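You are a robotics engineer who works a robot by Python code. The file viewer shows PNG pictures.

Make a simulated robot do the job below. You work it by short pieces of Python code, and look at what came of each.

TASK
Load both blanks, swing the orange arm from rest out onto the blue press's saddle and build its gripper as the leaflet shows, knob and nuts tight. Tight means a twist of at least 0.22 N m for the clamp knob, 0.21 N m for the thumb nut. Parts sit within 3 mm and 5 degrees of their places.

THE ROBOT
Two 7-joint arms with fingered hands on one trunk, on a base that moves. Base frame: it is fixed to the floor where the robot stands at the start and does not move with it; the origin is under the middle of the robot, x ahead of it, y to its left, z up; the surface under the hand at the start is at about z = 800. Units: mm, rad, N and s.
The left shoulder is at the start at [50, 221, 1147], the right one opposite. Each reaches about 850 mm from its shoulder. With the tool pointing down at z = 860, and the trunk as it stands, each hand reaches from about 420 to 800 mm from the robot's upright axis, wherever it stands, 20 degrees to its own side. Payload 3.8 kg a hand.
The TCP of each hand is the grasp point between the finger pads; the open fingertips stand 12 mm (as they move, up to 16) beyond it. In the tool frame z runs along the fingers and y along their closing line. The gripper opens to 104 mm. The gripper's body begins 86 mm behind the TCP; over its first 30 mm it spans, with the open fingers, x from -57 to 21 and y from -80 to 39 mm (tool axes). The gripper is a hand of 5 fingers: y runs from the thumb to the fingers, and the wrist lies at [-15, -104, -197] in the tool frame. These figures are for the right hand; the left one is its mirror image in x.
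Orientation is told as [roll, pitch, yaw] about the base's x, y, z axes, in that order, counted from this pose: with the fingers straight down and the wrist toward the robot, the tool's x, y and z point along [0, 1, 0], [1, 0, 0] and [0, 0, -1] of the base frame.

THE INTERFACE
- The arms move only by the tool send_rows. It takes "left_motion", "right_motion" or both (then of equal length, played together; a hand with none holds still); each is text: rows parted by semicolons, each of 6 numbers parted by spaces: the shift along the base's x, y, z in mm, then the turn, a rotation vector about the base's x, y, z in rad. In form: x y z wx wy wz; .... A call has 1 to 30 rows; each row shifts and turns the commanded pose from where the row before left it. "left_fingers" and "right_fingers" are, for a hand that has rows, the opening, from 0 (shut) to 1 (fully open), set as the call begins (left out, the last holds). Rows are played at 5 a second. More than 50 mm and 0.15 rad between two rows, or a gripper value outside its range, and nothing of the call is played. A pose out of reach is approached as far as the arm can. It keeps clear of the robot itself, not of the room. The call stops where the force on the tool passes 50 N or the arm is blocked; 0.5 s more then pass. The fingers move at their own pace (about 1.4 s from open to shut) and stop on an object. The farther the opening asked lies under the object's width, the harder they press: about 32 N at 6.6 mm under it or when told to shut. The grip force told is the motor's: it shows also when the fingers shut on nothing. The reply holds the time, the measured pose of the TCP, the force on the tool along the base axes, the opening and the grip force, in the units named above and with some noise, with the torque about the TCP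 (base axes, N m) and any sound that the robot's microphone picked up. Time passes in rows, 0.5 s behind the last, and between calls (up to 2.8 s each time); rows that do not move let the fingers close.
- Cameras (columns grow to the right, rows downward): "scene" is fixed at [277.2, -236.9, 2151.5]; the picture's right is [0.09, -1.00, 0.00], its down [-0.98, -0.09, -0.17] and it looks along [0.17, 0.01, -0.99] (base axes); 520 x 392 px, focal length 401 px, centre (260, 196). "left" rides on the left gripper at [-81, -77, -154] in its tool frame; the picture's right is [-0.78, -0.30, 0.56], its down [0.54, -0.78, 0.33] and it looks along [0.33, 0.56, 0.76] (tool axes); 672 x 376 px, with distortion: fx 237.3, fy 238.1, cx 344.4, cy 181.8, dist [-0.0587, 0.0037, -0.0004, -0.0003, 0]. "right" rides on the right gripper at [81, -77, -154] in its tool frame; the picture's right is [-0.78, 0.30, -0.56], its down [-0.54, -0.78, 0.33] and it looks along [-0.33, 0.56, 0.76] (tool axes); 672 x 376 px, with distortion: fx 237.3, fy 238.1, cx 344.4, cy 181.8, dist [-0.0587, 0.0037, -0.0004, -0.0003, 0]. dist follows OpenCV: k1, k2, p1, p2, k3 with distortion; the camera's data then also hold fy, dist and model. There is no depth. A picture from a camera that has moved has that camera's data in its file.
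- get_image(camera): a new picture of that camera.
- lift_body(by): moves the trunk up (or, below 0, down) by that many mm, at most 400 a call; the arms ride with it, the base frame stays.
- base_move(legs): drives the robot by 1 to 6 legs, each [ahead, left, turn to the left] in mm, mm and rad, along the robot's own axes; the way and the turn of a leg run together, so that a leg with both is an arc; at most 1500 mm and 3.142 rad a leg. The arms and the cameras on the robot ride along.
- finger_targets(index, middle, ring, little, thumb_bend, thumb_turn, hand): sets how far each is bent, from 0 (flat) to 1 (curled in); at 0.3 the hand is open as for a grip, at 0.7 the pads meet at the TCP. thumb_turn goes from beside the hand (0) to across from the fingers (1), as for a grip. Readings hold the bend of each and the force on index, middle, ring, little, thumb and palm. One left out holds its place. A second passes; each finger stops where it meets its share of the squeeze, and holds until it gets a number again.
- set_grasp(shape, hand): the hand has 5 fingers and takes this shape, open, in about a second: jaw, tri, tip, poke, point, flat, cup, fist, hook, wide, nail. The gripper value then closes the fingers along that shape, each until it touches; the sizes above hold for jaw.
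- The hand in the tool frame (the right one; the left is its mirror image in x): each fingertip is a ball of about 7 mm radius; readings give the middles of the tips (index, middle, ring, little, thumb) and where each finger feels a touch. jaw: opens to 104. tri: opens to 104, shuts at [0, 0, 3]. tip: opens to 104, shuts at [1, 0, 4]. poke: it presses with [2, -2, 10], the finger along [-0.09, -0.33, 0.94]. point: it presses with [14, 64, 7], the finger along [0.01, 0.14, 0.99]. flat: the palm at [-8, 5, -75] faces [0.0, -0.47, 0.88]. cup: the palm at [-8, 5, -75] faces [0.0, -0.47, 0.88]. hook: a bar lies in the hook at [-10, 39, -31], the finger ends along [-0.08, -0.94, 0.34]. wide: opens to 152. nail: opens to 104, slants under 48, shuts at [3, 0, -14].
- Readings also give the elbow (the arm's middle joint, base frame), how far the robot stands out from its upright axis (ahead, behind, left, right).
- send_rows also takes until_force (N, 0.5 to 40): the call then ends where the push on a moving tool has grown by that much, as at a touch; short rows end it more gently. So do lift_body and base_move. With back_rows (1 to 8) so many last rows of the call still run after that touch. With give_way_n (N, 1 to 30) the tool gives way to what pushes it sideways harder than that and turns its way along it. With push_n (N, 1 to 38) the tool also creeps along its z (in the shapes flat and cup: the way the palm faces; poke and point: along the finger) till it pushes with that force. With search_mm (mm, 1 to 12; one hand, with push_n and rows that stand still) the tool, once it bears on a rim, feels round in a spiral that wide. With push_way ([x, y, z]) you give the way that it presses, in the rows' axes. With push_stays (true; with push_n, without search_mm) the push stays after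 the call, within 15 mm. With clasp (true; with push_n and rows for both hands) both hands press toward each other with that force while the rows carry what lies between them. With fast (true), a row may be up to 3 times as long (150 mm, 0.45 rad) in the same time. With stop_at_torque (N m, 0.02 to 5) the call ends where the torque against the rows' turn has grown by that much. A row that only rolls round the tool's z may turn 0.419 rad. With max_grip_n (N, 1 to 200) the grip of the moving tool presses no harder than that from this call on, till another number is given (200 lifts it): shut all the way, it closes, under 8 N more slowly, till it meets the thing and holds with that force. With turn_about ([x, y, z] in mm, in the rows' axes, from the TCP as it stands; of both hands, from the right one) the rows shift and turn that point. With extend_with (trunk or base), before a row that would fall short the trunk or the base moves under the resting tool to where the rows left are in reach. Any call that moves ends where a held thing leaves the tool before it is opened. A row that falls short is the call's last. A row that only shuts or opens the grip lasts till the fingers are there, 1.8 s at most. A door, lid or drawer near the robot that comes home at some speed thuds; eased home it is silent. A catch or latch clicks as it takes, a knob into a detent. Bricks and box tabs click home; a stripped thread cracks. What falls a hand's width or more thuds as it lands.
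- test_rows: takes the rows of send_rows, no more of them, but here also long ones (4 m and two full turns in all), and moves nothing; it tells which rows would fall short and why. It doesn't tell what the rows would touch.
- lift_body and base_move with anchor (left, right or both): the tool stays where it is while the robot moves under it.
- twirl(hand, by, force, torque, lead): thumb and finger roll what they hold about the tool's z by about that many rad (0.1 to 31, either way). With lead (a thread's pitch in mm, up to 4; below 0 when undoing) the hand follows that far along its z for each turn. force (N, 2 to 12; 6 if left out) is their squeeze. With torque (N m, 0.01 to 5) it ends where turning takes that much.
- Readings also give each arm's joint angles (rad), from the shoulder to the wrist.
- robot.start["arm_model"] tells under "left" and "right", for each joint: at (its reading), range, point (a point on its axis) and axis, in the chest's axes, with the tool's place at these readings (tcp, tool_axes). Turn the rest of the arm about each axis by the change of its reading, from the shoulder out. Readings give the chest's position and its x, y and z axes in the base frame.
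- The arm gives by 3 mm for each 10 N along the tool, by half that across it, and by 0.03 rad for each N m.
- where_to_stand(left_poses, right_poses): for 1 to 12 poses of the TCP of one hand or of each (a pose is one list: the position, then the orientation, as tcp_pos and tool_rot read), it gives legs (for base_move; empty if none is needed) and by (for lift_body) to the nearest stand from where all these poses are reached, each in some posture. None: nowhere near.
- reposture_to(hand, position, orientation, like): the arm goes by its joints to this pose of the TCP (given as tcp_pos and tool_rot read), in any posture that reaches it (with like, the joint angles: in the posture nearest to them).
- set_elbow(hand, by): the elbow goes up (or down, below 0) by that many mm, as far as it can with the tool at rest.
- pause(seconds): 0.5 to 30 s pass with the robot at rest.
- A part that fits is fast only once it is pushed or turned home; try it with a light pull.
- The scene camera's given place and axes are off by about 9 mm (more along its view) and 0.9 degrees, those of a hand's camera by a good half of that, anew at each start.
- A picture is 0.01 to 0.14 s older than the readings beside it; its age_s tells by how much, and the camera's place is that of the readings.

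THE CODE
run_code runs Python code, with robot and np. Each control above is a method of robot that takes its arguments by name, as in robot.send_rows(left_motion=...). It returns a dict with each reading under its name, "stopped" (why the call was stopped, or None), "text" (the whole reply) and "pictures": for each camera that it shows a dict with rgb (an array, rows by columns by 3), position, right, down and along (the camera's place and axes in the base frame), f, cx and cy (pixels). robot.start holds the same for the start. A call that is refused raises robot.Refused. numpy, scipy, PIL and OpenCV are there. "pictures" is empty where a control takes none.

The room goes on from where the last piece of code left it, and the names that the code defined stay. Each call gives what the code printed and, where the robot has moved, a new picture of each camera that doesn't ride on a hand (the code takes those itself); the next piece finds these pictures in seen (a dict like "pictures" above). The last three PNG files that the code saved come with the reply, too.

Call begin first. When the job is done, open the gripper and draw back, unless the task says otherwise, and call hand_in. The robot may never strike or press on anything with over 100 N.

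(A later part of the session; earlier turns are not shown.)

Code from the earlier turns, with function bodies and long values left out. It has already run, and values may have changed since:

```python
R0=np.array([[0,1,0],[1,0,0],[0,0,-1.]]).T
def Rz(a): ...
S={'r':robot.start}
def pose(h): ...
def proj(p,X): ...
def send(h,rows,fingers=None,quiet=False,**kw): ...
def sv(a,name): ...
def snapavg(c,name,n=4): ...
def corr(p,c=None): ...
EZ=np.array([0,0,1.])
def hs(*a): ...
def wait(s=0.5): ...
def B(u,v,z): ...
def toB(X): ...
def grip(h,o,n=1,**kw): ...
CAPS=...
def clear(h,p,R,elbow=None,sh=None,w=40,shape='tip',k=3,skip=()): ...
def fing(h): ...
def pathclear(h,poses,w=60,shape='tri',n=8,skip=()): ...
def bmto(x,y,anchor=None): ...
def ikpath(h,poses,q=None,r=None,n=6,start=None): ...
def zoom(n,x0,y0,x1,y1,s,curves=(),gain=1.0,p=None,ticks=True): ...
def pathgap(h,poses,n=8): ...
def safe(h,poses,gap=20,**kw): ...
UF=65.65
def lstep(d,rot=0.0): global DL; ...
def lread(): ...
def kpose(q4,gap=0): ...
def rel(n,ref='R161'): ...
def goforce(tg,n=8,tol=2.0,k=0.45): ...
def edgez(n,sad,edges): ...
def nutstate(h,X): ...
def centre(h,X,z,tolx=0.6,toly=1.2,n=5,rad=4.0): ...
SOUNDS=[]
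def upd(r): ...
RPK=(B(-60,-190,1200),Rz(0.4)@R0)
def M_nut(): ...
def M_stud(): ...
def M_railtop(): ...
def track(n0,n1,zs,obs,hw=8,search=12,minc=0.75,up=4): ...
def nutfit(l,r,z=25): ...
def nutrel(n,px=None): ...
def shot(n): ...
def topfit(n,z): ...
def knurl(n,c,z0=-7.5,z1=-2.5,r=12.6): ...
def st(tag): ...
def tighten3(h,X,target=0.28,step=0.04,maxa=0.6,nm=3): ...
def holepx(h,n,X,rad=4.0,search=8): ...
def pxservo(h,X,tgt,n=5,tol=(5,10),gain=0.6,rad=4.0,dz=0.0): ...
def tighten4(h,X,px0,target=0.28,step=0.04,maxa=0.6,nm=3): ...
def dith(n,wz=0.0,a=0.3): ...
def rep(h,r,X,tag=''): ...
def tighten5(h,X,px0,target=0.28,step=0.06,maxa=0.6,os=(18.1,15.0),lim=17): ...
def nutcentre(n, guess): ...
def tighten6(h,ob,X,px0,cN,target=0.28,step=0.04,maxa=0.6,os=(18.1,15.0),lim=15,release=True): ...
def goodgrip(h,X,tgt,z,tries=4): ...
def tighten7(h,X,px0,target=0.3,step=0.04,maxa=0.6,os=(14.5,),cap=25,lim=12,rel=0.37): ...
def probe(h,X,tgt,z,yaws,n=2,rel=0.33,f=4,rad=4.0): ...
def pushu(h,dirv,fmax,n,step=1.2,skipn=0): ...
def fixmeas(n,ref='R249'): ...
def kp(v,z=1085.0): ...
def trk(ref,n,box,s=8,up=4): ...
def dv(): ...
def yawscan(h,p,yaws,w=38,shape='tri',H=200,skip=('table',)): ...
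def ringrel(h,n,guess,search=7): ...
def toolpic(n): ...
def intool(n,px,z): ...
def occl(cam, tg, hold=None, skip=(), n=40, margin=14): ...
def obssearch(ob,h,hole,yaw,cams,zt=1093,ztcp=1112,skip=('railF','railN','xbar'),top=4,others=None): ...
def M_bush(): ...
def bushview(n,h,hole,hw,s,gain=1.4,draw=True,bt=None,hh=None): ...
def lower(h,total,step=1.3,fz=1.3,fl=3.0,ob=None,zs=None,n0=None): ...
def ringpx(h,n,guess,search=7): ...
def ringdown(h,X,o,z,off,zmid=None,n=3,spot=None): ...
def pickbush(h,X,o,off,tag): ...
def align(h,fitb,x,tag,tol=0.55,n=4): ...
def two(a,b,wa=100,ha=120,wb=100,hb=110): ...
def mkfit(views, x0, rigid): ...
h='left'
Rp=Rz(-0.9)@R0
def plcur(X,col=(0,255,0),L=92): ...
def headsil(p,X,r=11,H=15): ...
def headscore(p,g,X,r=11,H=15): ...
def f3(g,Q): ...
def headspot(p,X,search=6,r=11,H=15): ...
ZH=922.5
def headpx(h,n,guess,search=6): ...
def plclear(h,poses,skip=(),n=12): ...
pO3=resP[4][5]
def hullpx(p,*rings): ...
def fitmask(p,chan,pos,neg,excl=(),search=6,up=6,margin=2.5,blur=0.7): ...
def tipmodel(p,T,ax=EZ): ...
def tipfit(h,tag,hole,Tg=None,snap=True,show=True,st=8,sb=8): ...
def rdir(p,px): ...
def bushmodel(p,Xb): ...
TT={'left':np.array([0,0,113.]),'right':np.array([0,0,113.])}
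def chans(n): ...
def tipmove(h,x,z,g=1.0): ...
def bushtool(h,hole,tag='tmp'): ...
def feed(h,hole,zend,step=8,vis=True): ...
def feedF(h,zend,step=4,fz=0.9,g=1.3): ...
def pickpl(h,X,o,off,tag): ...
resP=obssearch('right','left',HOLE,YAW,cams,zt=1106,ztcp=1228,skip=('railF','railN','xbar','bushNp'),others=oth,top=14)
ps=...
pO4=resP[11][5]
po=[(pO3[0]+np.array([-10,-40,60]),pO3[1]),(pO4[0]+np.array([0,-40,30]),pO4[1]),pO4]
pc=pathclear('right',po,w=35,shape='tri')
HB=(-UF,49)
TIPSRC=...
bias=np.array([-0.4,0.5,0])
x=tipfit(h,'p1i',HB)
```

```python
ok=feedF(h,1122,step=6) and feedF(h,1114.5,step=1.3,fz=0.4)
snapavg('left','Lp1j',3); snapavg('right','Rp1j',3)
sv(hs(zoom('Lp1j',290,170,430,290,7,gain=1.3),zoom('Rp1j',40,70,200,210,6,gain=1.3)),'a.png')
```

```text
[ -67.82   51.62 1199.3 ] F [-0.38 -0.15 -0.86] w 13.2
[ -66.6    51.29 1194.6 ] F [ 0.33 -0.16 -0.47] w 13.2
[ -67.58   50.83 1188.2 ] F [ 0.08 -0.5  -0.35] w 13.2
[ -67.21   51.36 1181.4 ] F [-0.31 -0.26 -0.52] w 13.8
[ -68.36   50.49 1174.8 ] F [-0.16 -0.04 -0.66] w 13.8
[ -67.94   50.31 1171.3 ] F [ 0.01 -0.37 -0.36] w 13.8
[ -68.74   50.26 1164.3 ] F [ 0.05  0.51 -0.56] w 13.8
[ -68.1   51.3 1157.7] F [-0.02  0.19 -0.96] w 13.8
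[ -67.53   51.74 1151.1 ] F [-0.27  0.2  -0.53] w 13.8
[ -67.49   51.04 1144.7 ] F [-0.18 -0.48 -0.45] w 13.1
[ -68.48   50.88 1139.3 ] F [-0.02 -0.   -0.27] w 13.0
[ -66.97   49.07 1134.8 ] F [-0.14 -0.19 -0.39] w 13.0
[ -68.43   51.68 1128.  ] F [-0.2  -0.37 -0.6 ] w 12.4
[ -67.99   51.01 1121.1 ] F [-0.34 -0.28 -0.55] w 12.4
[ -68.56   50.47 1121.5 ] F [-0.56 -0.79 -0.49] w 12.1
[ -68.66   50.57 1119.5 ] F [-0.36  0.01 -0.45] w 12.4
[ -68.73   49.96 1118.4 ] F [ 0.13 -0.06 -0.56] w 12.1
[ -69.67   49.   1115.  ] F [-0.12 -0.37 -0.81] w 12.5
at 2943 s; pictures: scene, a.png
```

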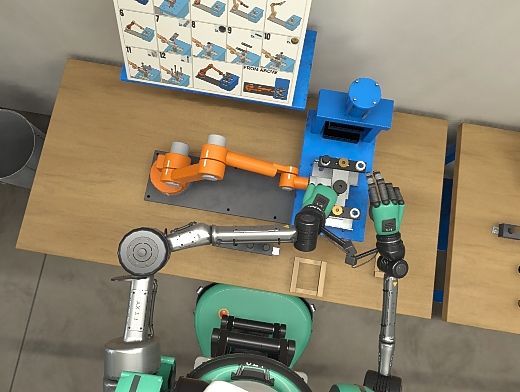

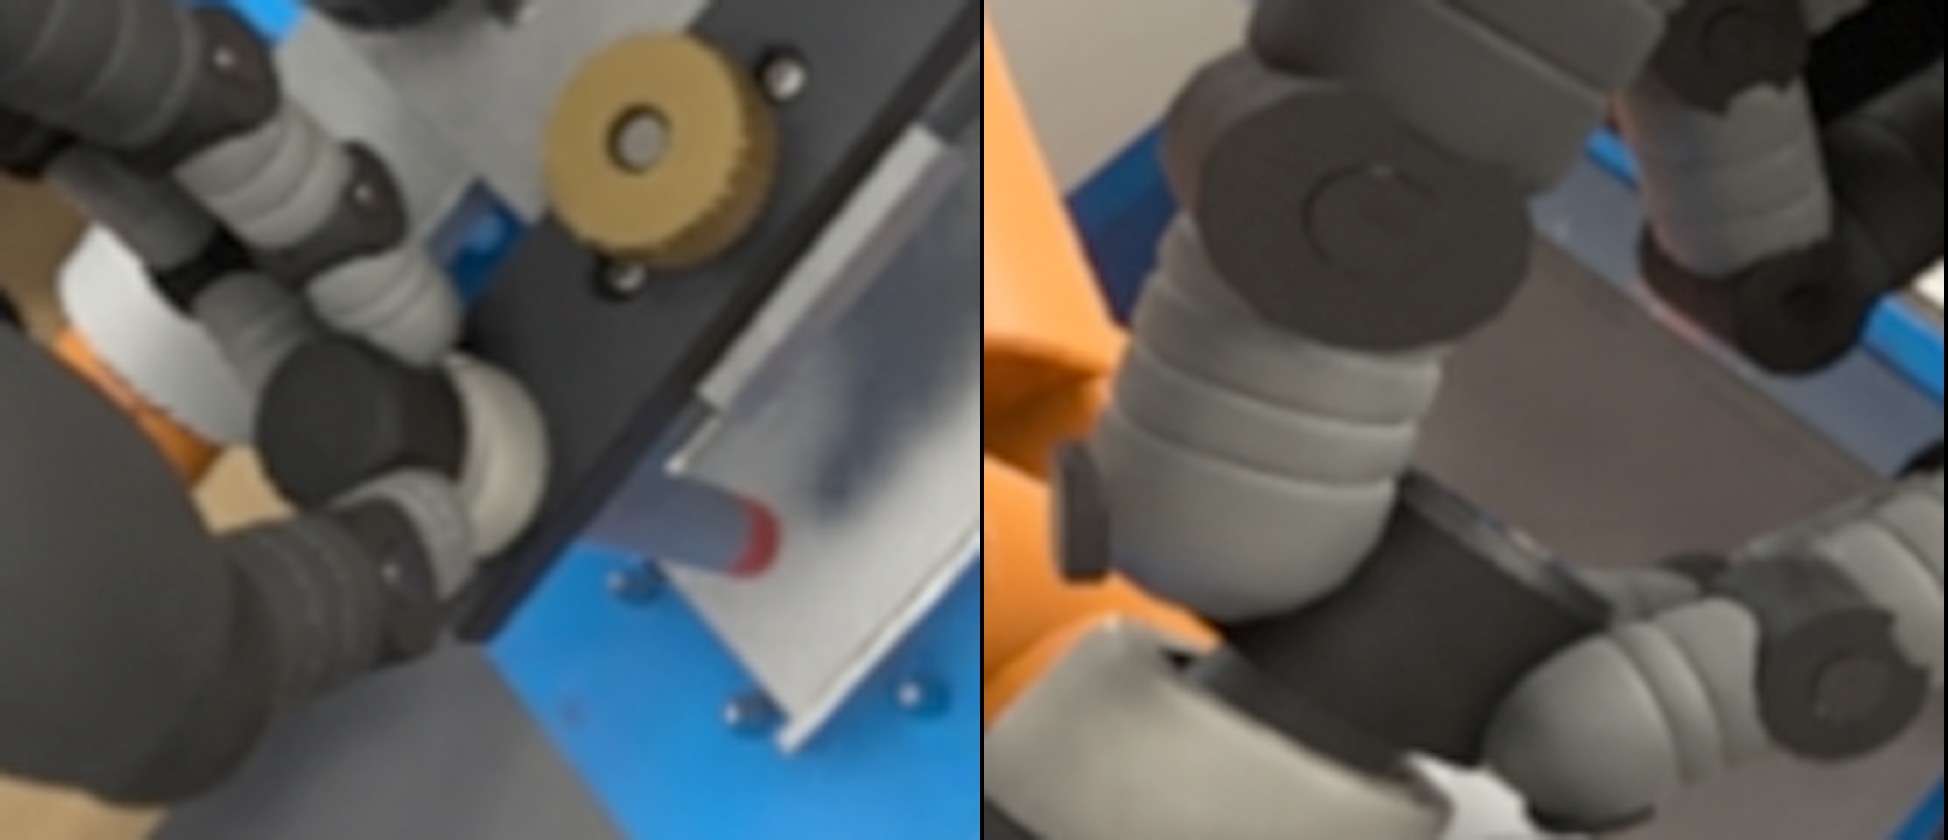

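```python
lower(h,2,step=1.0,fz=0.3,fl=2)
grip(h,0.2,n=3); grip(h,0.33,n=3); wait(0.5); fing(h)
send(h,[np.r_[0,0,6,0,0,0]]*8,until_force=3,quiet=True); wait(0.6)
CAPS['plNp']=(np.array([-UF,49,1000.]),np.array([-UF,49,1106.]),11.5)
snapavg('left','Lp1k',3); snapavg('right','Rp1k',3)
sv(hs(zoom('Lp1k',310,160,450,280,7,gain=1.3),zoom('Rp1k',20,110,180,250,6,gain=1.3)),'a.png'); print(SOUNDS)
for v in (219.2,169.2):
    print('plunger',v); yawscan('right',B(-186,v,919),np.arange(-0.3,1.7,0.3),w=38,H=200,skip=('table','plg2','plg3'))
for ho in ((UF,-46),(-UF,-46)):
    print('hole',ho); yawscan('right',B(*ho,1115),np.arange(-0.3,1.5,0.3),w=33,H=140,skip=('bushFm','bushNm'))
```

```text
down 1.0 [ -69.46   48.92 1114.5 ] F [-0.01 -0.28 -0.26] w 12.5
down 2.0 [ -69.58   49.11 1114.7 ] F [-0.32  0.28 -0.81] w 13.8
left w 34.6 g 0.0 ff [0.1, 0.1, 0.1, 0.0, 0.1, 0.0] tips [[-9.7, 23.8, 3.9], [8.5, 22.9, 4.4], [0.3, -25.0, 3.3]] F [0.12, -0.1, 0.04] M [0.01, 0.0, 0.0]
[]
plunger 219.2
-0.3 None
0.0 margin 0.03 wrist-shoulder 414 (64, 'bed', 'knuckle') [(64, 'bed', 'knuckle'), (82, 'body', 'knuckle')]
0.3 margin 0.13 wrist-shoulder 404 (69, 'bed', 'knuckle') [(69, 'bed', 'knuckle'), (87, 'body', 'knuckle')]
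0.6 margin 0.15 wrist-shoulder 403 (80, 'bed', 'knuckle') [(80, 'bed', 'knuckle'), (88, 'rack', 'finger')]
0.9 margin 0.19 wrist-shoulder 413 (87, 'bed', 'palm') [(87, 'bed', 'palm'), (88, 'rack', 'finger')]
1.2 margin 0.26 wrist-shoulder 431 (85, 'bed', 'palm') [(85, 'bed', 'palm'), (88, 'rack', 'finger')]
1.5 margin 0.02 wrist-shoulder 456 (61, 'railN', 'wrist') [(61, 'railN', 'wrist'), (67, 'plNp', 'wrist')]
plunger 169.2
-0.3 margin 0.02 wrist-shoulder 402 (38, 'bed', 'knuckle') [(38, 'bed', 'knuckle'), (53, 'body', 'knuckle')]
0.0 margin 0.02 wrist-shoulder 385 (27, 'bed', 'knuckle') [(27, 'bed', 'knuckle'), (43, 'body', 'knuckle')]
0.3 margin 0.09 wrist-shoulder 378 (24, 'bed', 'knuckle') [(24, 'bed', 'knuckle'), (42, 'body', 'knuckle')]
0.6 margin 0.12 wrist-shoulder 380 (31, 'bed', 'knuckle') [(31, 'bed', 'knuckle'), (49, 'body', 'knuckle')]
0.9 margin 0.17 wrist-shoulder 393 (42, 'bed', 'knuckle') [(42, 'bed', 'knuckle'), (60, 'body', 'knuckle')]
1.2 margin 0.25 wrist-shoulder 414 (49, 'bed', 'knuckle') [(49, 'bed', 'knuckle'), (67, 'body', 'knuckle')]
1.5 margin 0.02 wrist-shoulder 439 (49, 'railN', 'wrist') [(49, 'railN', 'wrist'), (50, 'plNp', 'wrist')]
hole (65.65, -46)
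-0.3 margin 0.35 wrist-shoulder 502 (30, 'railF', 'finger') [(30, 'railF', 'finger'), (36, 'knob', 'thumb')]
0.0 margin 0.47 wrist-shoulder 503 (31, 'railF', 'finger') [(31, 'railF', 'finger'), (35, 'nutF', 'finger')]
0.3 margin 0.51 wrist-shoulder 515 (26, 'nutF', 'finger') [(26, 'nutF', 'finger'), (29, 'railF', 'finger')]
0.6 margin 0.56 wrist-shoulder 537 (19, 'nutF', 'finger') [(19, 'nutF', 'finger'), (25, 'stB', 'finger')]
0.9 margin 0.02 wrist-shoulder 564 (13, 'nutF', 'finger') [(13, 'nutF', 'finger'), (18, 'stB', 'finger')]
1.2 margin 0.53 wrist-shoulder 595 (10, 'nutF', 'finger') [(10, 'nutF', 'finger'), (15, 'stB', 'finger')]
hole (-65.65, -46)
-0.3 margin 0.08 wrist-shoulder 371 (30, 'railN', 'finger') [(30, 'railN', 'finger'), (36, 'knob', 'finger')]
0.0 margin 0.27 wrist-shoulder 372 (30, 'knob', 'finger') [(30, 'knob', 'finger'), (31, 'railN', 'finger')]
0.3 margin 0.32 wrist-shoulder 384 (26, 'nutN', 'finger') [(26, 'nutN', 'finger'), (28, 'knob', 'finger')]
0.6 margin 0.39 wrist-shoulder 406 (19, 'nutN', 'finger') [(19, 'nutN', 'finger'), (25, 'stA', 'finger')]
0.9 margin 0.07 wrist-shoulder 435 (13, 'nutN', 'finger') [(13, 'nutN', 'finger'), (18, 'stA', 'finger')]
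1.2 margin 0.51 wrist-shoulder 466 (10, 'nutN', 'finger') [(10, 'nutN', 'finger'), (15, 'stA', 'finger')]
at 2951 s; pictures: scene, a.png
```

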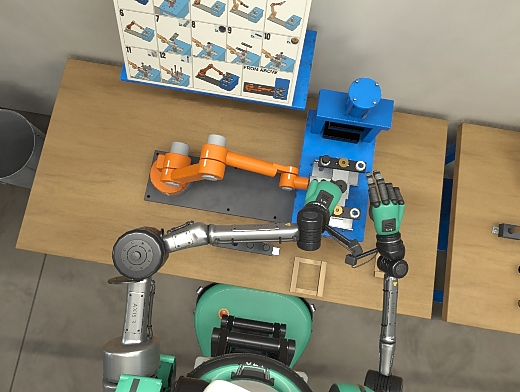

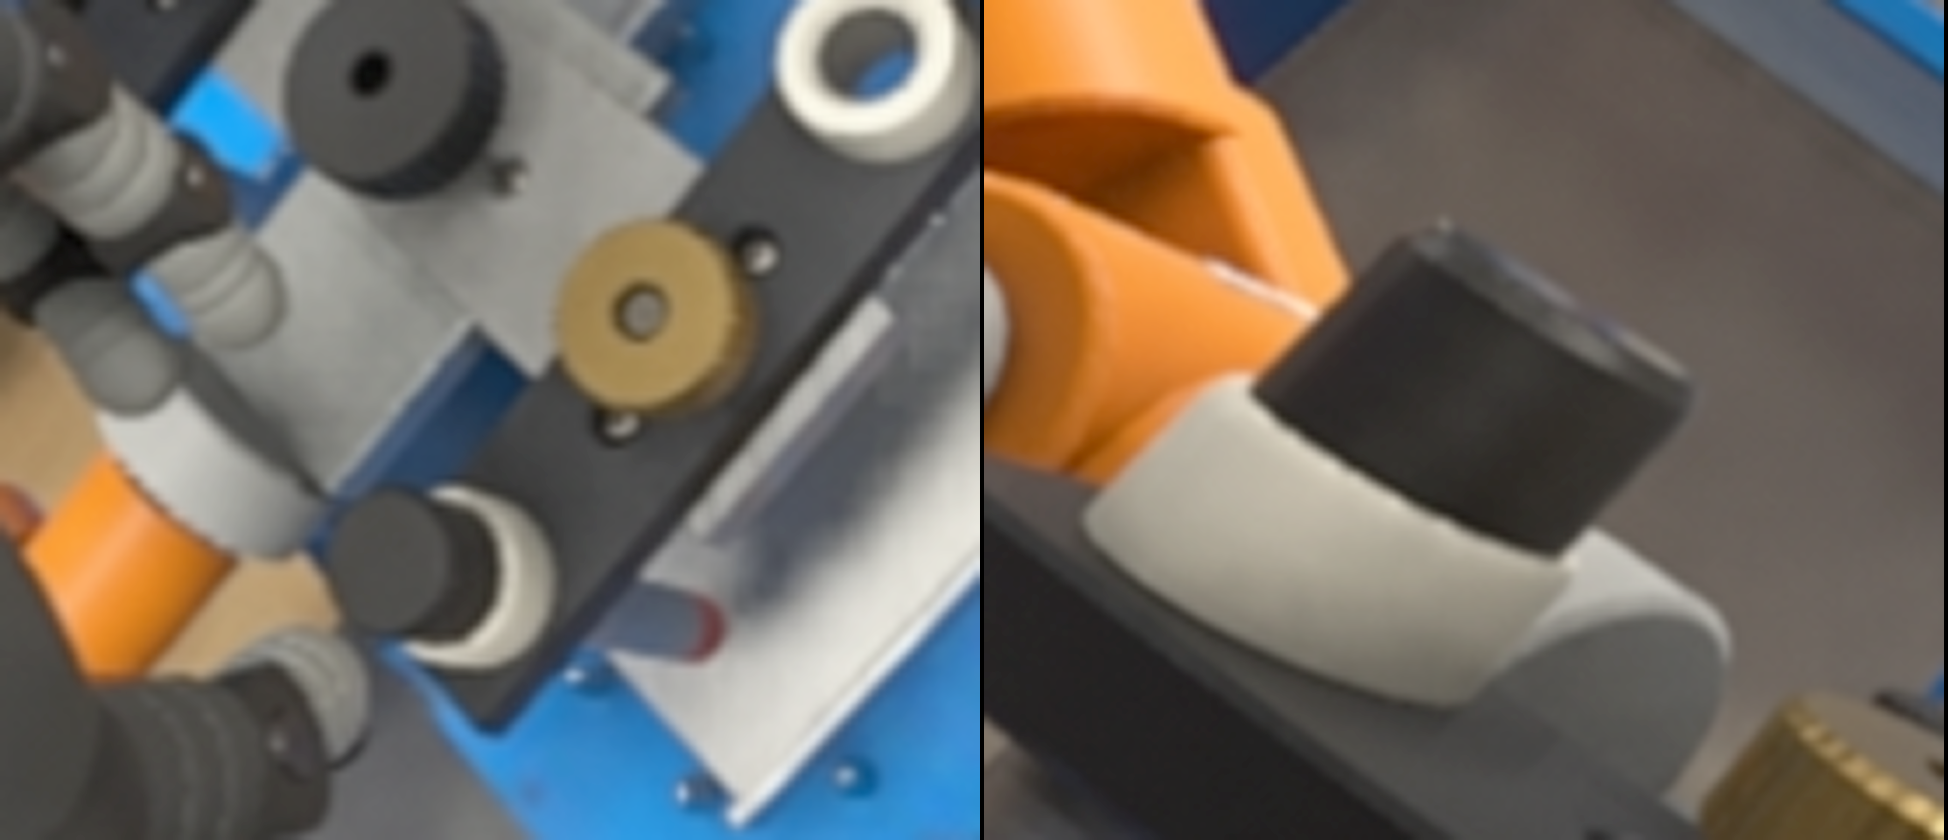

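```python
t,R=pose(h)
safe(h,[(t+EZ*40,R),(B(-170,200,1220),Rp)],w=35,shape='tri',minc=15)
safe('right',[po[1],(RPK[0]+np.array([0,0,10]),RPK[1])],w=35,shape='tri',minc=15)
for yaw in (-0.4,-0.7):
    L=[list(B(UF,-46,z))+[0,0,yaw] for z in (1112,1255)]+[list(B(-186,v,919))+[0,0,-0.9] for v in (219,169)]
    r=robot.where_to_stand(left_poses=L); print(yaw,{k:v for k,v in r.items() if k in('legs','by','text')})
```

```text
hand gap (66, 'finger', 'finger')
left [ 440.6 -395.5 1201.8] elbow [270.3, -21.4, 1388.3] [(90, 'plNp', 'finger'), (100, 'knob', 'finger')]
left [ 349.4 -237.  1221.3] elbow [196.4, 163.9, 1365.0] [(155, 'o_el', 'knuckle'), (164, 'o_up', 'knuckle')]
hand gap (210, 'finger', 'cam')
right [ 515.9 -551.2 1197.3] elbow [-11.5, -646.9, 1078.8] [(90, 'bushNm', 'thumb'), (92, 'railN', 'thumb')]
right [ 438.7 -633.  1209.9] elbow [53.6, -750.7, 1273.1] [(156, 'bushNm', 'finger'), (157, 'railN', 'finger')]
-0.4 {'text': 'legs: [[0.0, -75.0, 0.0], [0.0, 0.0, -0.524]]\nby: 0.0', 'legs': [[0.0, -75.0, 0.0], [0.0, 0.0, -0.524]], 'by': 0.0}
-0.7 {'text': 'legs: [[0.0, -75.0, 0.0], [0.0, 0.0, -0.524]]\nby: 0.0', 'legs': [[0.0, -75.0, 0.0], [0.0, 0.0, -0.524]], 'by': 0.0}
at 2959 s; pictures: scene
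```

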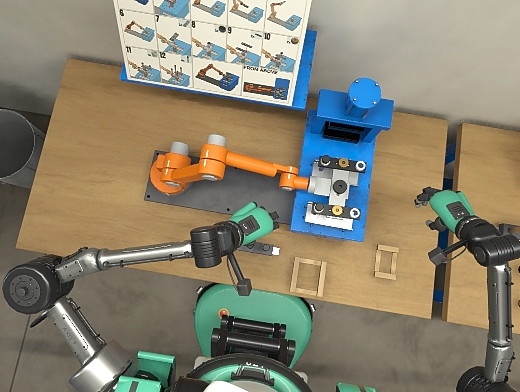

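```python
for d in ([0,-80,0],[15,-120,0],[15,-160,0]):
    d=np.array(d,float); out=[]
    for yaw in (-0.2,-0.4,-0.7):
        R_=Rz(yaw)@R0; q,pts,mm=ikpath('left',[(B(UF,-46,z)-d,R_) for z in (1250,1112)]); out.append((yaw,None if q is None else (round(mm,2),round(np.linalg.norm(pts[1]-(B(UF,-46,1112)-d+R_@np.array([15,-104,-197])))))))
    for v in (219,169):
        q,pts,mm=ikpath('left',[(B(-186,v,z)-d,Rp) for z in (1200,919)]); out.append((v,None if q is None else round(mm,2)))
    print(d,out)
print(S['r']['robot x, y, heading'],{k:v for k,v in S['r'].items() if 'stand' in k or 'reach' in k})
```

```text
[  0. -80.   0.] [(-0.2, (np.float64(0.16), 598)), (-0.4, (np.float64(0.22), 594)), (-0.7, (np.float64(0.24), 598)), (219, np.float64(0.17)), (169, np.float64(0.18))]
[  15. -120.    0.] [(-0.2, (np.float64(0.4), 563)), (-0.4, (np.float64(0.45), 560)), (-0.7, (np.float64(0.48), 566)), (219, np.float64(0.12)), (169, np.float64(0.11))]
[  15. -160.    0.] [(-0.2, (np.float64(0.46), 542)), (-0.4, (np.float64(0.47), 541)), (-0.7, (np.float64(0.48), 548)), (219, np.float64(0.14)), (169, np.float64(0.1))]
[-37.9, -256.2, -0.048] {'stands out': [556.0, 347.0, 491.0, 562.0]}
at 2959 s; pictures: none, as the robot has not moved
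```

```python
r=bmto(-38,-356); print(S['r']['robot x, y, heading'],toB(pose('left')[0]),toB(pose('right')[0]))
N=B(-186,219.2,ZH)
ps=[(B(-190,200,1200),Rp),(np.r_[N[:2],1040],Rp),(np.r_[N[:2],965],Rp)]
pc=pathclear(h,ps,w=40,shape='tri',skip=('table',)); print(ikpath(h,ps)[2],pc,pathgap(h,ps)); assert min(c[0] for c in pc)>25
grip(h,0.37,n=1)
safe(h,ps,w=40,shape='tri',minc=15,skip=('table',)); wait(0.6)
X,o=headpx(h,'Lp2a',N,9)
sv(zoom('Lp2a',290,130,450,290,6,plcur(X),gain=1.6),'a.png')
```

```text
base [-38.0, -356.2, -0.047] stop None | L [ 349.6 -339.  1222. ] [198.7, 62.3, 1371.5] [(127, 'plNp', 'finger'), (139, 'bushNp', 'finger')] | R [ 438.  -734.8 1210.3] [(241, 'railN', 'finger')] [(348, 'plg3'), (355, 'plg2')]
[-38.0, -356.2, -0.047] [-163.41  100.17 1222.  ] [ -51.4  -289.61 1210.3 ]
0.153310835199294 [(125, 'plNp', 'finger'), (116, 'o_el', 'palm'), (47, 'plg3', 'finger')] (309, 'finger', 'cam')
hand gap (309, 'finger', 'cam')
left [ 328.9 -238.2 1199.1] elbow [106.1, 132.8, 1343.9] [(156, 'o_el', 'knuckle'), (164, 'o_up', 'knuckle')]
left [ 334.3 -217.7 1039.3] elbow [95.6, 136.6, 1311.3] [(115, 'o_el', 'palm'), (119, 'plg3', 'finger')]
left [ 335.  -218.1  966. ] elbow [108.8, 126.9, 1289.0] [(48, 'plg3', 'finger'), (53, 'plg2', 'finger')]
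Lp2a score 84 head [-184.14  219.06  922.5 ] in tool [-0.05 -0.17 43.7 ] t [-185.35  219.96  966.2 ]
at 2967 s; pictures: scene, a.png
```

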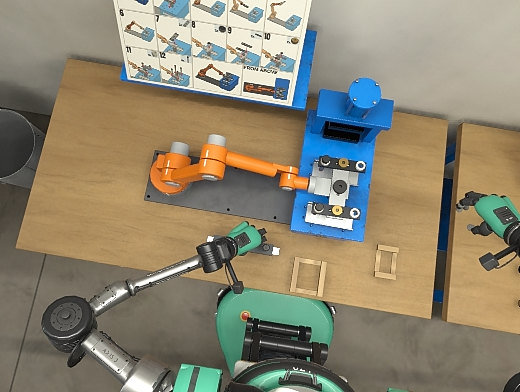

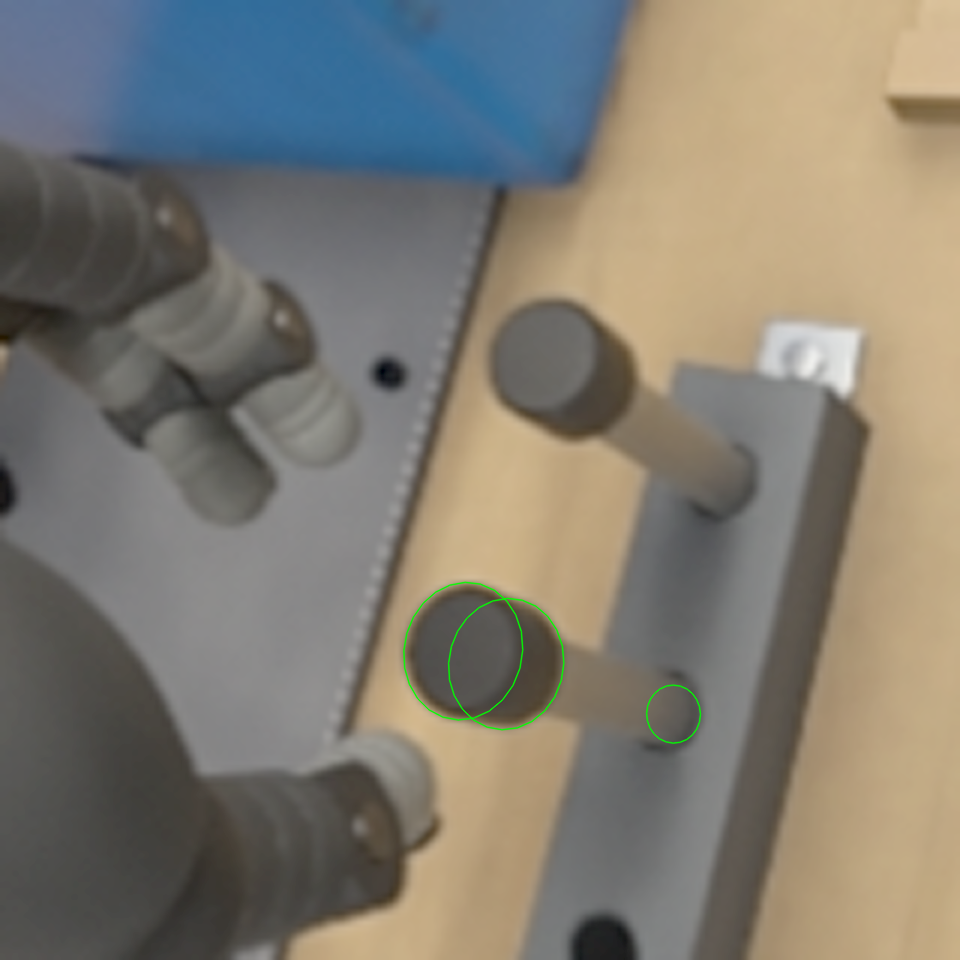

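```python
pickpl(h,X,o,(0.5,0.0),'Lp2'); del CAPS['plg2']
HOLE=(UF,-46); YAW=-0.4; RH=Rz(YAW)@R0
cams=[(HOLE[0]+d*np.cos(a),HOLE[1]+d*np.sin(a),z) for d in (110,140,170) for a in np.radians([-70,-90,-105,-120,-135,-150]) for z in (1130,1150)]
cams=[tuple(np.round(c).tolist()) for c in cams]
oth=[(B(*HOLE,z),RH) for z in (1112,1150,1190,1230,1260)]
resP=obssearch('right','left',HOLE,YAW,cams,zt=1106,ztcp=1228,skip=('railF','railN','xbar','bushFm'),others=oth,top=14)
t,R=pose(h)
ps=[(np.r_[t[:2],1040],R),(np.r_[t[:2]+[-10,-5],1262],R),(B(-120,100,1265),Rz(-0.6)@R0),(B(0,-20,1265),RH),(B(HOLE[0],HOLE[1],1258),RH)]
print(ikpath(h,ps)[2],pathclear(h,ps,w=25,shape='tri'),plclear(h,ps))
```

```text
tmp score 78 head [-186.45  220.34  922.5 ] in tool [-0.36 -0.66 15.5 ] t [-187.04  219.86  938.  ]
tmp score 81 head [-186.4   219.42  922.5 ] in tool [ 0.59 -0.14 -2.1 ] t [-187.24  219.75  920.4 ]
left w 14.5 g 5.5 ff [1.6, 3.1, 0.1, 0.1, 4.8, 0.1] tips [[-9.0, 11.7, 3.9], [8.7, 14.5, 3.8], [0.0, -17.4, 2.9]] F [-0.1, -0.12, 0.21] M [0.02, -0.03, 0.01] left_touch=[[-5.6, 6.9, 4.2], [5.7, 10.0, 4.0], None, None, [1.3, -11.0, 2.7]]
None
left w 13.7 g 6.8 ff [2.3, 5.4, 0.1, 0.1, 7.5, 0.0] tips [[-9.0, 11.7, 3.9], [8.7, 14.5, 3.8], [-1.1, -16.4, 2.9]] F [-0.08, -0.13, -0.58] M [-0.04, 0.01, 0.0] left_touch=[[-6.5, 7.7, 3.2], [5.6, 9.8, 3.8], None, None, [1.0, -10.8, 3.3]]
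Lp2e score 52 head [-185.72  220.23  980.7 ] in tool [ 1.56 -0.06 -2.  ] t [-188.37  218.68  978.7 ]
(113, (-12.0, -124.0, 1130.0), (44.5, 'nutF'), (49, 'colR', 'finger'), 70) [ 154.99 -141.35 1040.45] [ 0.81 -0.62 -0.51]
(113, (-30.0, -101.0, 1130.0), (42.2, 'nutF'), (38, 'bushNm', 'cam'), 61) [ 104.76 -145.56 1003.27] [ 0.65 -0.41 -0.58]
(118, (11.0, -141.0, 1150.0), (46.1, 'nutF'), (32, 'bed', 'thumb'), 70) [ 110.51 -120.9   989.07] [ 0.79 -0.06 -0.41]
(119, (-12.0, -124.0, 1150.0), (44.6, 'nutF'), (57, 'colR', 'finger'), 64) [ 145.06 -153.04 1046.59] [ 0.62 -0.57 -0.39]
(119, (-30.0, -101.0, 1150.0), (42.4, 'nutF'), (53, 'bushNm', 'cam'), 56) [  85.18 -156.28 1008.99] [ 0.5  -0.32 -0.53]
(142, (-4.0, -167.0, 1130.0), (46.1, 'nutF'), (40, 'colR', 'finger'), 102) [ 148.93 -133.44 1021.87] [ 0.93 -0.45 -0.34]
(142, (-33.0, -145.0, 1130.0), (44.4, 'nutF'), (70, 'railN', 'cam'), 98) [ 136.42 -159.52 1044.6 ] [ 0.87 -0.63 -0.54]
(142, (-56.0, -116.0, 1130.0), (42.1, 'nutF'), (46, 'bed', 'thumb'), 90) [  86.01 -138.91 1005.44] [ 0.6  -0.43 -0.36]
(143, (114.0, -178.0, 1130.0), (46.9, 'nutF'), (34, 'body', 'finger'), 84) [ -33.55 -101.61 1037.27] [-0.54  1.38 -1.64]
(146, (-4.0, -167.0, 1150.0), (46.2, 'nutF'), (51, 'colR', 'finger'), 96) [ 141.88 -147.   1029.48] [ 0.78 -0.42 -0.28]
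(147, (114.0, -178.0, 1150.0), (46.9, 'nutF'), (49, 'bed', 'finger'), 84) [ -30.43 -114.15 1043.84] [-0.44  1.25 -1.56]
(147, (29.0, -181.0, 1150.0), (47.2, 'nutF'), (34, 'bed', 'finger'), 106) [  98.66 -121.57  983.2 ] [ 0.89  0.1  -0.21]
(147, (-33.0, -145.0, 1150.0), (44.5, 'nutF'), (60, 'bed', 'thumb'), 82) [  96.9  -155.25 1011.34] [ 0.83 -0.26 -0.61]
(147, (-56.0, -116.0, 1150.0), (42.3, 'nutF'), (57, 'bushNm', 'cam'), 78) [  81.77 -173.02 1031.79] [ 0.78 -0.44 -0.79]
0.13879039565523899 [(60, 'plg3', 'finger'), (118, 'o_el', 'palm'), (154, 'plNp', 'finger'), (119, 'cyl', 'finger'), (55, 'cyl', 'finger')] [(19, 'rack'), (29, 'plg3'), (65, 'plNp'), (20, 'plNp'), (26, 'bushFm')]
at 2980 s; pictures: scene, a.png
```

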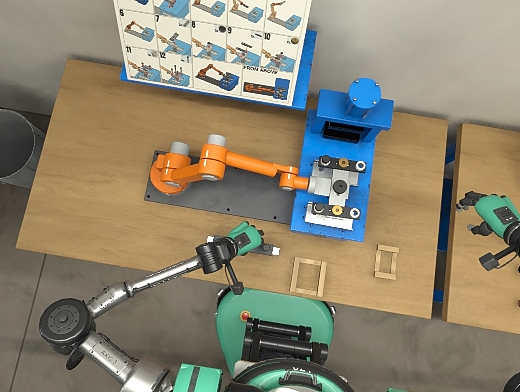

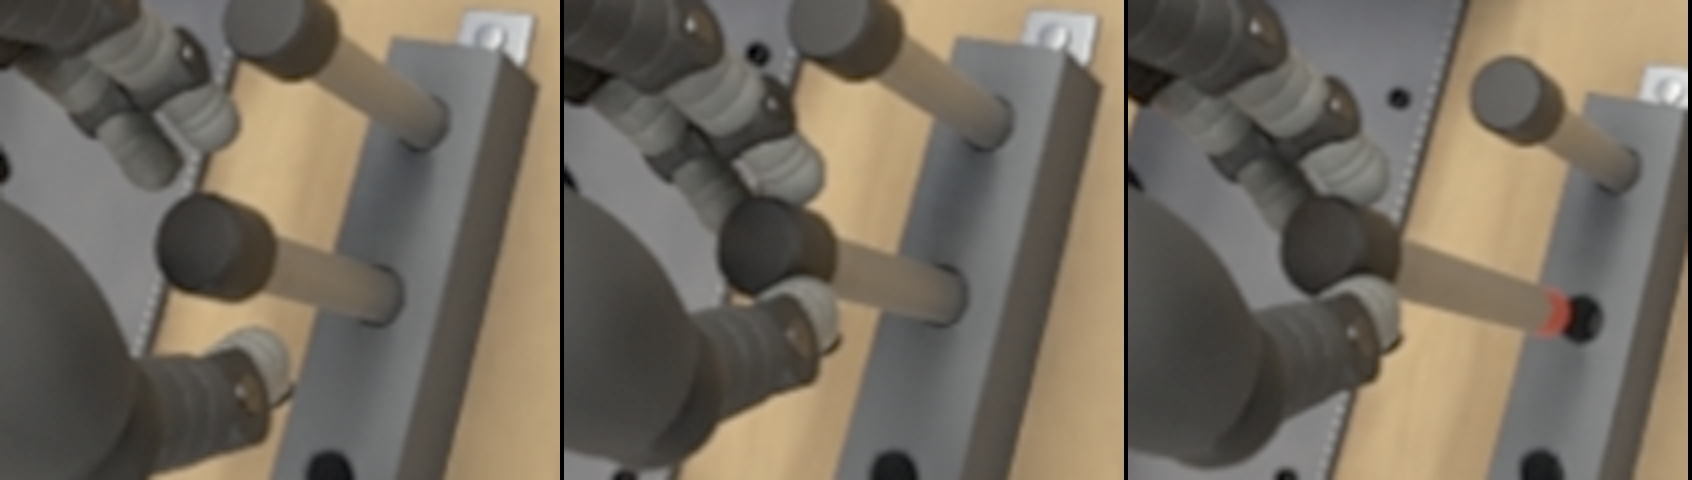

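```python
pO5=resP[6][5]
po=[(pO5[0]+np.array([-50,-90,110]),pO5[1]),(pO5[0]+np.array([-10,-40,30]),pO5[1]),pO5]
pc=pathclear('right',po,w=35,shape='tri'); q,pts,mm=ikpath('right',po); print(mm,pc,pathgap('right',po),clear('right',*pO5,pts[3],pts[1],w=35,shape='tri'),pts[3])
assert min(c[0] for c in pc)>25
safe('right',po,w=35,shape='tri',minc=15)
safe(h,ps,w=25,shape='tri',minc=15); wait(0.7); fing(h)
HB=(UF,-46); TT['left']=np.array([0,0,114.])
x=tipfit(h,'p2g',HB)
```

```text
0.7536549567091395 [(169, 'frame', 'finger'), (107, 'frame', 'finger'), (70, 'railN', 'cam')] (336, 'finger', 'cam') [(70, 'railN', 'cam'), (72, 'colR', 'finger'), (73, 'bushNm', 'cam')] [  91.95 -700.25 1088.91]
hand gap (336, 'finger', 'cam')
right [ 582.6 -706.3 1155.6] elbow [45.8, -790.8, 1135.0] [(169, 'frame', 'finger'), (183, 'railF', 'thumb')]
right [ 624.8 -657.2 1073.5] elbow [83.5, -733.8, 1106.6] [(108, 'frame', 'finger'), (113, 'colR', 'finger')]
right [ 632.6 -615.9 1044.5] elbow [87.7, -697.7, 1087.4] [(69, 'railN', 'cam'), (72, 'bushNm', 'cam')]
hand gap (160, 'finger', 'cam')
left [ 332.7 -219.1 1041. ] elbow [95.8, 138.1, 1305.3] [(117, 'o_el', 'palm'), (121, 'plg3', 'finger')]
left [ 322.7 -224.3 1260.6] elbow [99.6, 132.6, 1357.1] [(187, 'o_el', 'knuckle'), (196, 'o_up', 'knuckle')]
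left [ 391.7 -341.4 1264.9] elbow [211.8, 33.0, 1400.7] [(154, 'plNp', 'finger'), (167, 'bushNp', 'finger')]
left [ 506.7 -469.6 1266.3] elbow [266.5, -128.8, 1402.5] [(119, 'cyl', 'finger'), (159, 'knob', 'finger')]
left [ 570.3 -499.4 1256.3] elbow [263.3, -206.5, 1388.8] [(54, 'cyl', 'finger'), (122, 'frame', 'finger')]
left w 13.1 g 6.9 ff [2.9, 5.0, 0.0, 0.0, 7.0, 0.0] tips [[-9.0, 11.7, 3.9], [8.7, 14.5, 3.8], [-1.4, -16.4, 3.5]] F [-0.05, 0.01, -0.42] M [-0.02, -0.01, 0.0] left_touch=[[-5.7, 7.7, 4.2], [5.9, 10.1, 4.0], None, None, [0.4, -9.5, 2.6]]
tip offset [ 2.71  0.87 38.62] miss [0.51 0.1 ] scores [0.84, 0.9, 0.8, 0.82] tcp [  66.94  -45.26 1257.  ]
at 2996 s; pictures: scene, a.png
```

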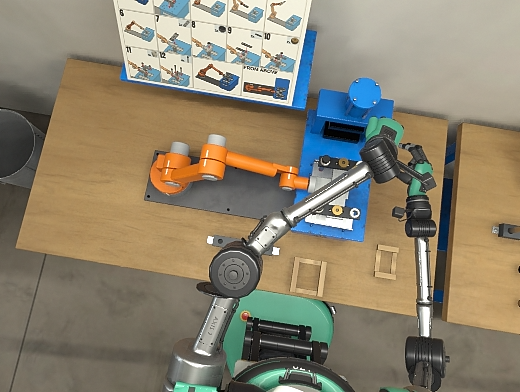

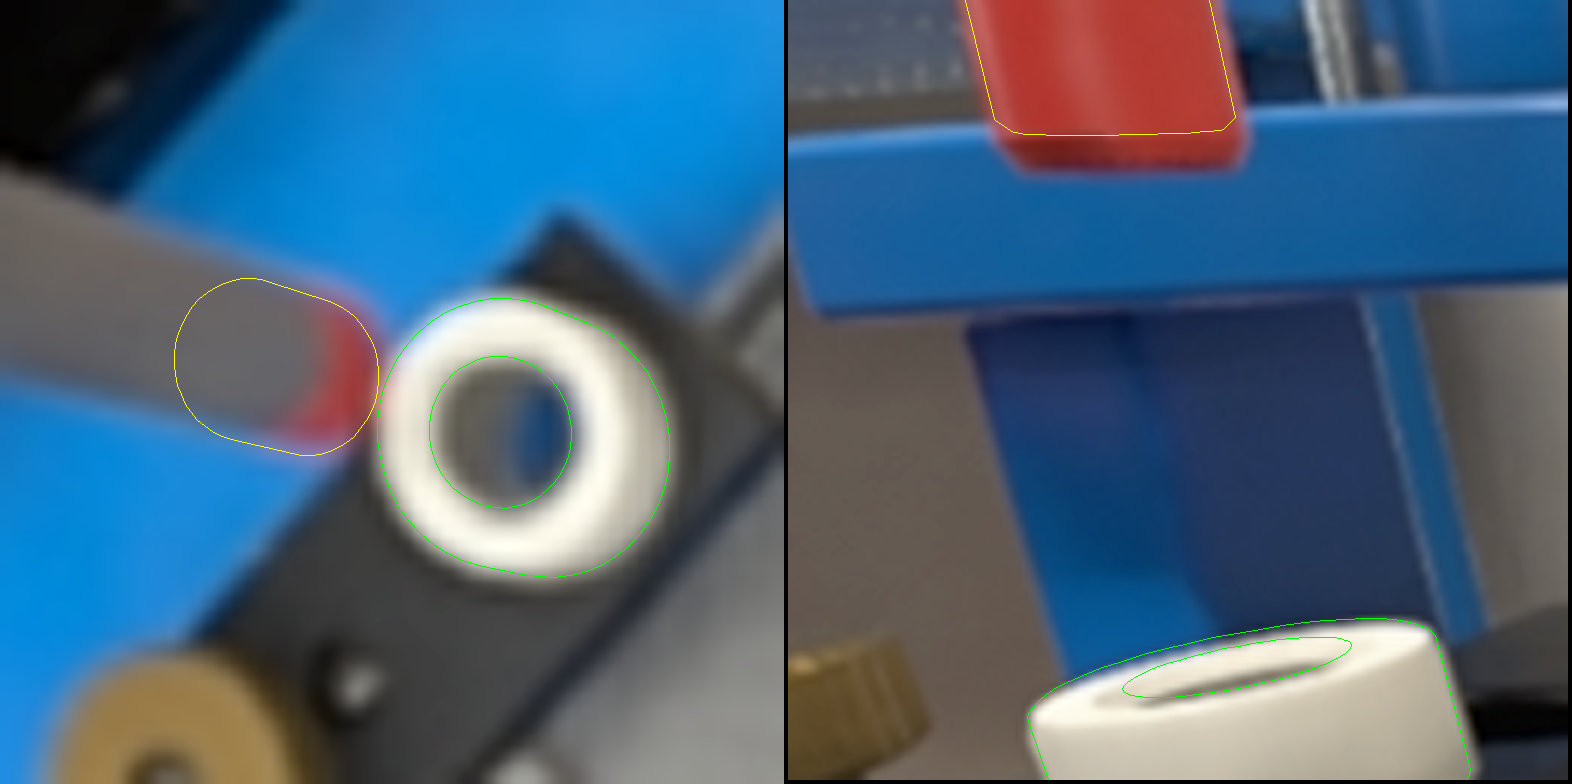

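```python
tipmove(h,x,21); x=tipfit(h,'p2h',HB,show=False)
tipmove(h,x,8.5,0.8); x=tipfit(h,'p2h',HB)
```

```text
tip offset [-1.71  1.01 19.77] miss [0.32 0.07] scores [0.96, 0.91, 0.84, 0.81] tcp [  63.06  -45.79 1239.  ]
tip offset [-0.11  0.42  7.99] miss [0.23 0.05] scores [0.95, 0.94, 0.91, 0.84] tcp [  63.72  -46.76 1227.8 ]
at 3000 s; pictures: scene, a.png
```

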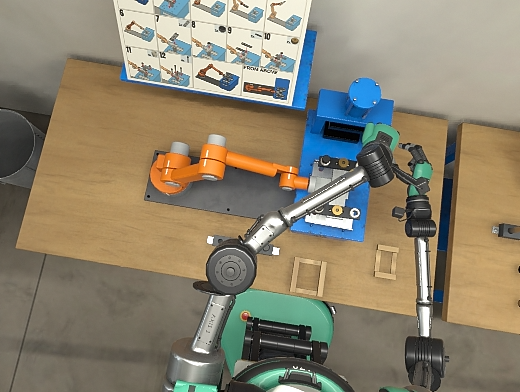

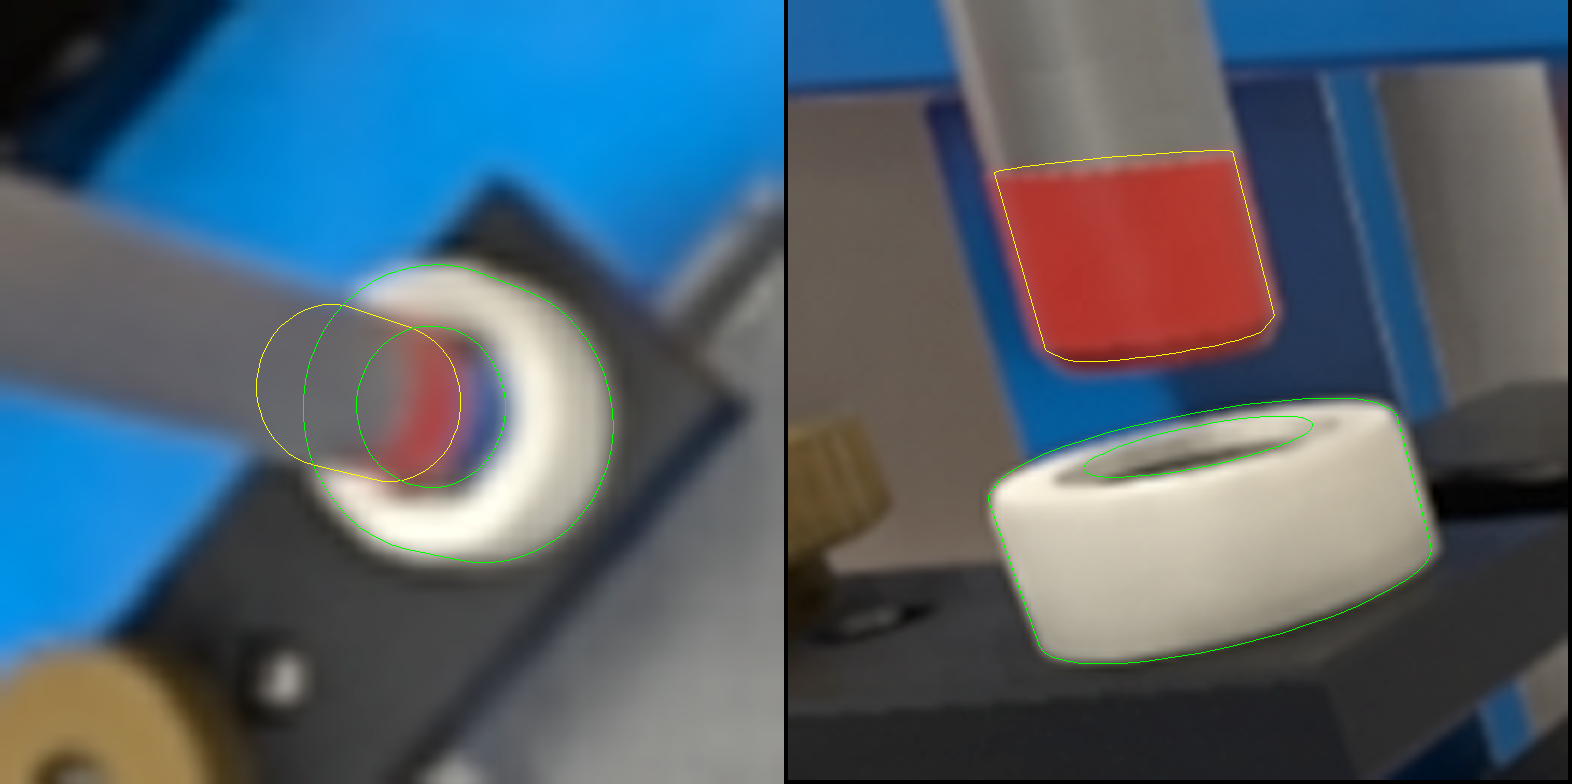

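```python
tipmove(h,x,3.5,0.8); x=tipfit(h,'p2h',HB,show=False)
if np.abs(x[:2]).max()>0.7: tipmove(h,x,3.0,0.7); x=tipfit(h,'p2h',HB,show=False)
ok,d=lower(h,x[2]+7,step=1.75,fz=0.9,fl=1.5)
x=tipfit(h,'p2i',HB)
```

```text
tip offset [-0.07 -0.4   3.5 ] miss [0.04 0.01] scores [0.96, 0.96, 0.95, 0.83] tcp [  63.19  -47.89 1223.3 ]
down 1.8 [  64.87  -47.49 1221.5 ] F [-0.07  0.21 -0.43] w 13.1
down 3.5 [  64.54  -47.01 1220.5 ] F [-0.04  0.11 -0.21] w 13.1
down 5.2 [  64.36  -47.42 1219.4 ] F [ 0.    0.   -0.83] w 13.1
down 7.0 [  64.96  -48.99 1216.6 ] F [ 0.17  0.2  -0.58] w 13.1
down 8.8 [  64.22  -48.43 1215.  ] F [ 0.32  0.01 -0.76] w 13.1
down 10.5 [  64.86  -47.29 1213.4 ] F [-0.03 -0.05 -0.8 ] w 13.1
down 10.5 [  64.86  -47.29 1213.5 ] F [ 0.38  0.08 -0.39] w 13.1
tip offset [ 0.05  0.06 -5.29] miss [0.16 0.04] scores [0.98, 0.98, 0.56, 0.88] tcp [  64.86  -47.29 1213.5 ]
at 3009 s; pictures: scene, a.png
```

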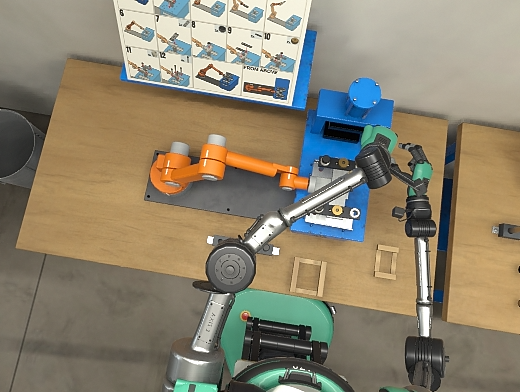

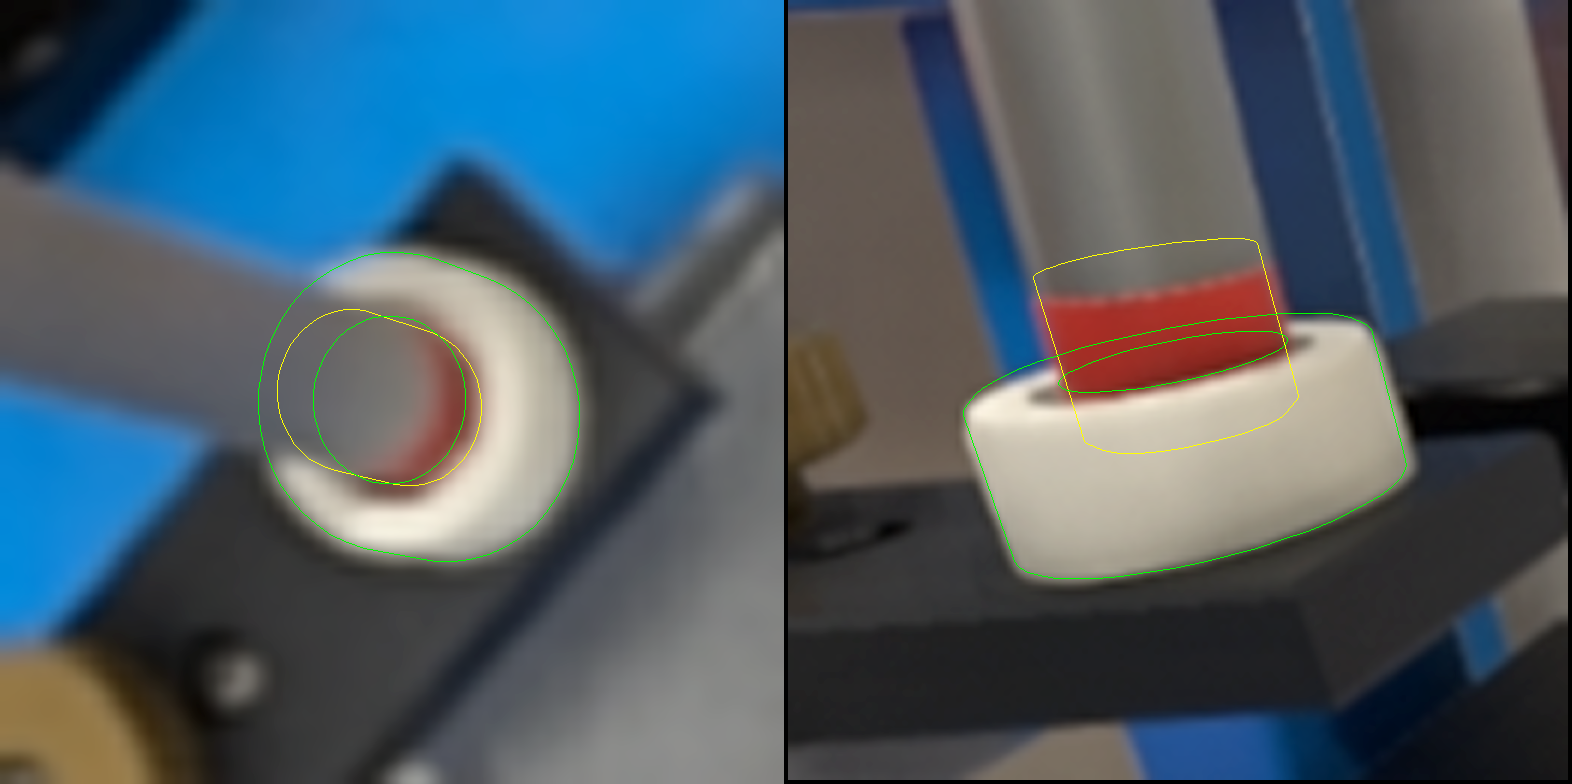

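```python
ok=feedF(h,1126,step=6) and feedF(h,1116,step=1.2,fz=0.3)
snapavg('left','Lp2j',3); snapavg('right','Rp2j',3)
c=proj(corr('Rp2j'),B(*HB,1108)).astype(int); x0,y0=max(c[0]-80,0),max(c[1]-70,0)
sv(hs(zoom('Lp2j',290,170,430,290,7,gain=1.3),zoom('Rp2j',x0,y0,x0+160,y0+140,6,gain=1.3)),'a.png')
```

```text
[  63.74  -47.06 1207.7 ] F [ 0.06 -0.15 -0.65] w 13.1
[  64.27  -47.53 1201.4 ] F [ 0.24  0.11 -0.59] w 13.1
[  63.94  -48.75 1195.3 ] F [-0.17  0.11 -0.57] w 13.1
[  65.09  -49.48 1189.6 ] F [ 0.07 -0.42 -0.76] w 13.1
[  64.18  -47.63 1184.  ] F [ 0.21  0.01 -0.49] w 13.1
[  64.89  -47.89 1177.2 ] F [ 0.1  -0.03 -0.78] w 13.1
[  64.12  -46.63 1170.6 ] F [-0.2   0.15 -0.61] w 13.1
[  64.54  -47.01 1166.  ] F [ 0.01 -0.08 -0.65] w 13.1
[  63.87  -47.55 1158.7 ] F [-0.06  0.09 -0.74] w 13.1
[  64.52  -48.31 1153.8 ] F [ 0.05 -0.04 -0.38] w 13.1
[  65.49  -47.85 1146.7 ] F [-0.07 -0.38 -0.49] w 13.1
[  65.11  -48.18 1141.  ] F [ 0.13  0.13 -0.47] w 13.1
[  63.81  -48.25 1135.  ] F [-0.03 -0.02 -0.47] w 13.1
[  66.08  -47.62 1128.9 ] F [ 0.45  0.06 -0.48] w 13.1
[  64.03  -48.44 1126.7 ] F [-0.4   0.6  -0.37] w 13.1
[  64.22  -46.63 1126.3 ] F [ 0.21  0.   -0.41] w 13.1
[  65.5   -46.35 1124.5 ] F [-0.24  0.33 -0.34] w 13.1
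[  64.16  -49.03 1123.3 ] F [ 0.07  0.1  -0.51] w 13.1
[  62.94  -47.1  1122.  ] F [ 0.01  0.11 -0.56] w 13.1
[  64.16  -47.33 1120.9 ] F [ 0.25  0.43 -0.33] w 13.1
[  64.58  -46.   1120.6 ] F [ 0.19  0.21 -0.54] w 13.1
[  64.8   -46.39 1118.6 ] F [0.07 0.31 0.4 ] w 13.1
at 3035 s; pictures: scene, a.png
```

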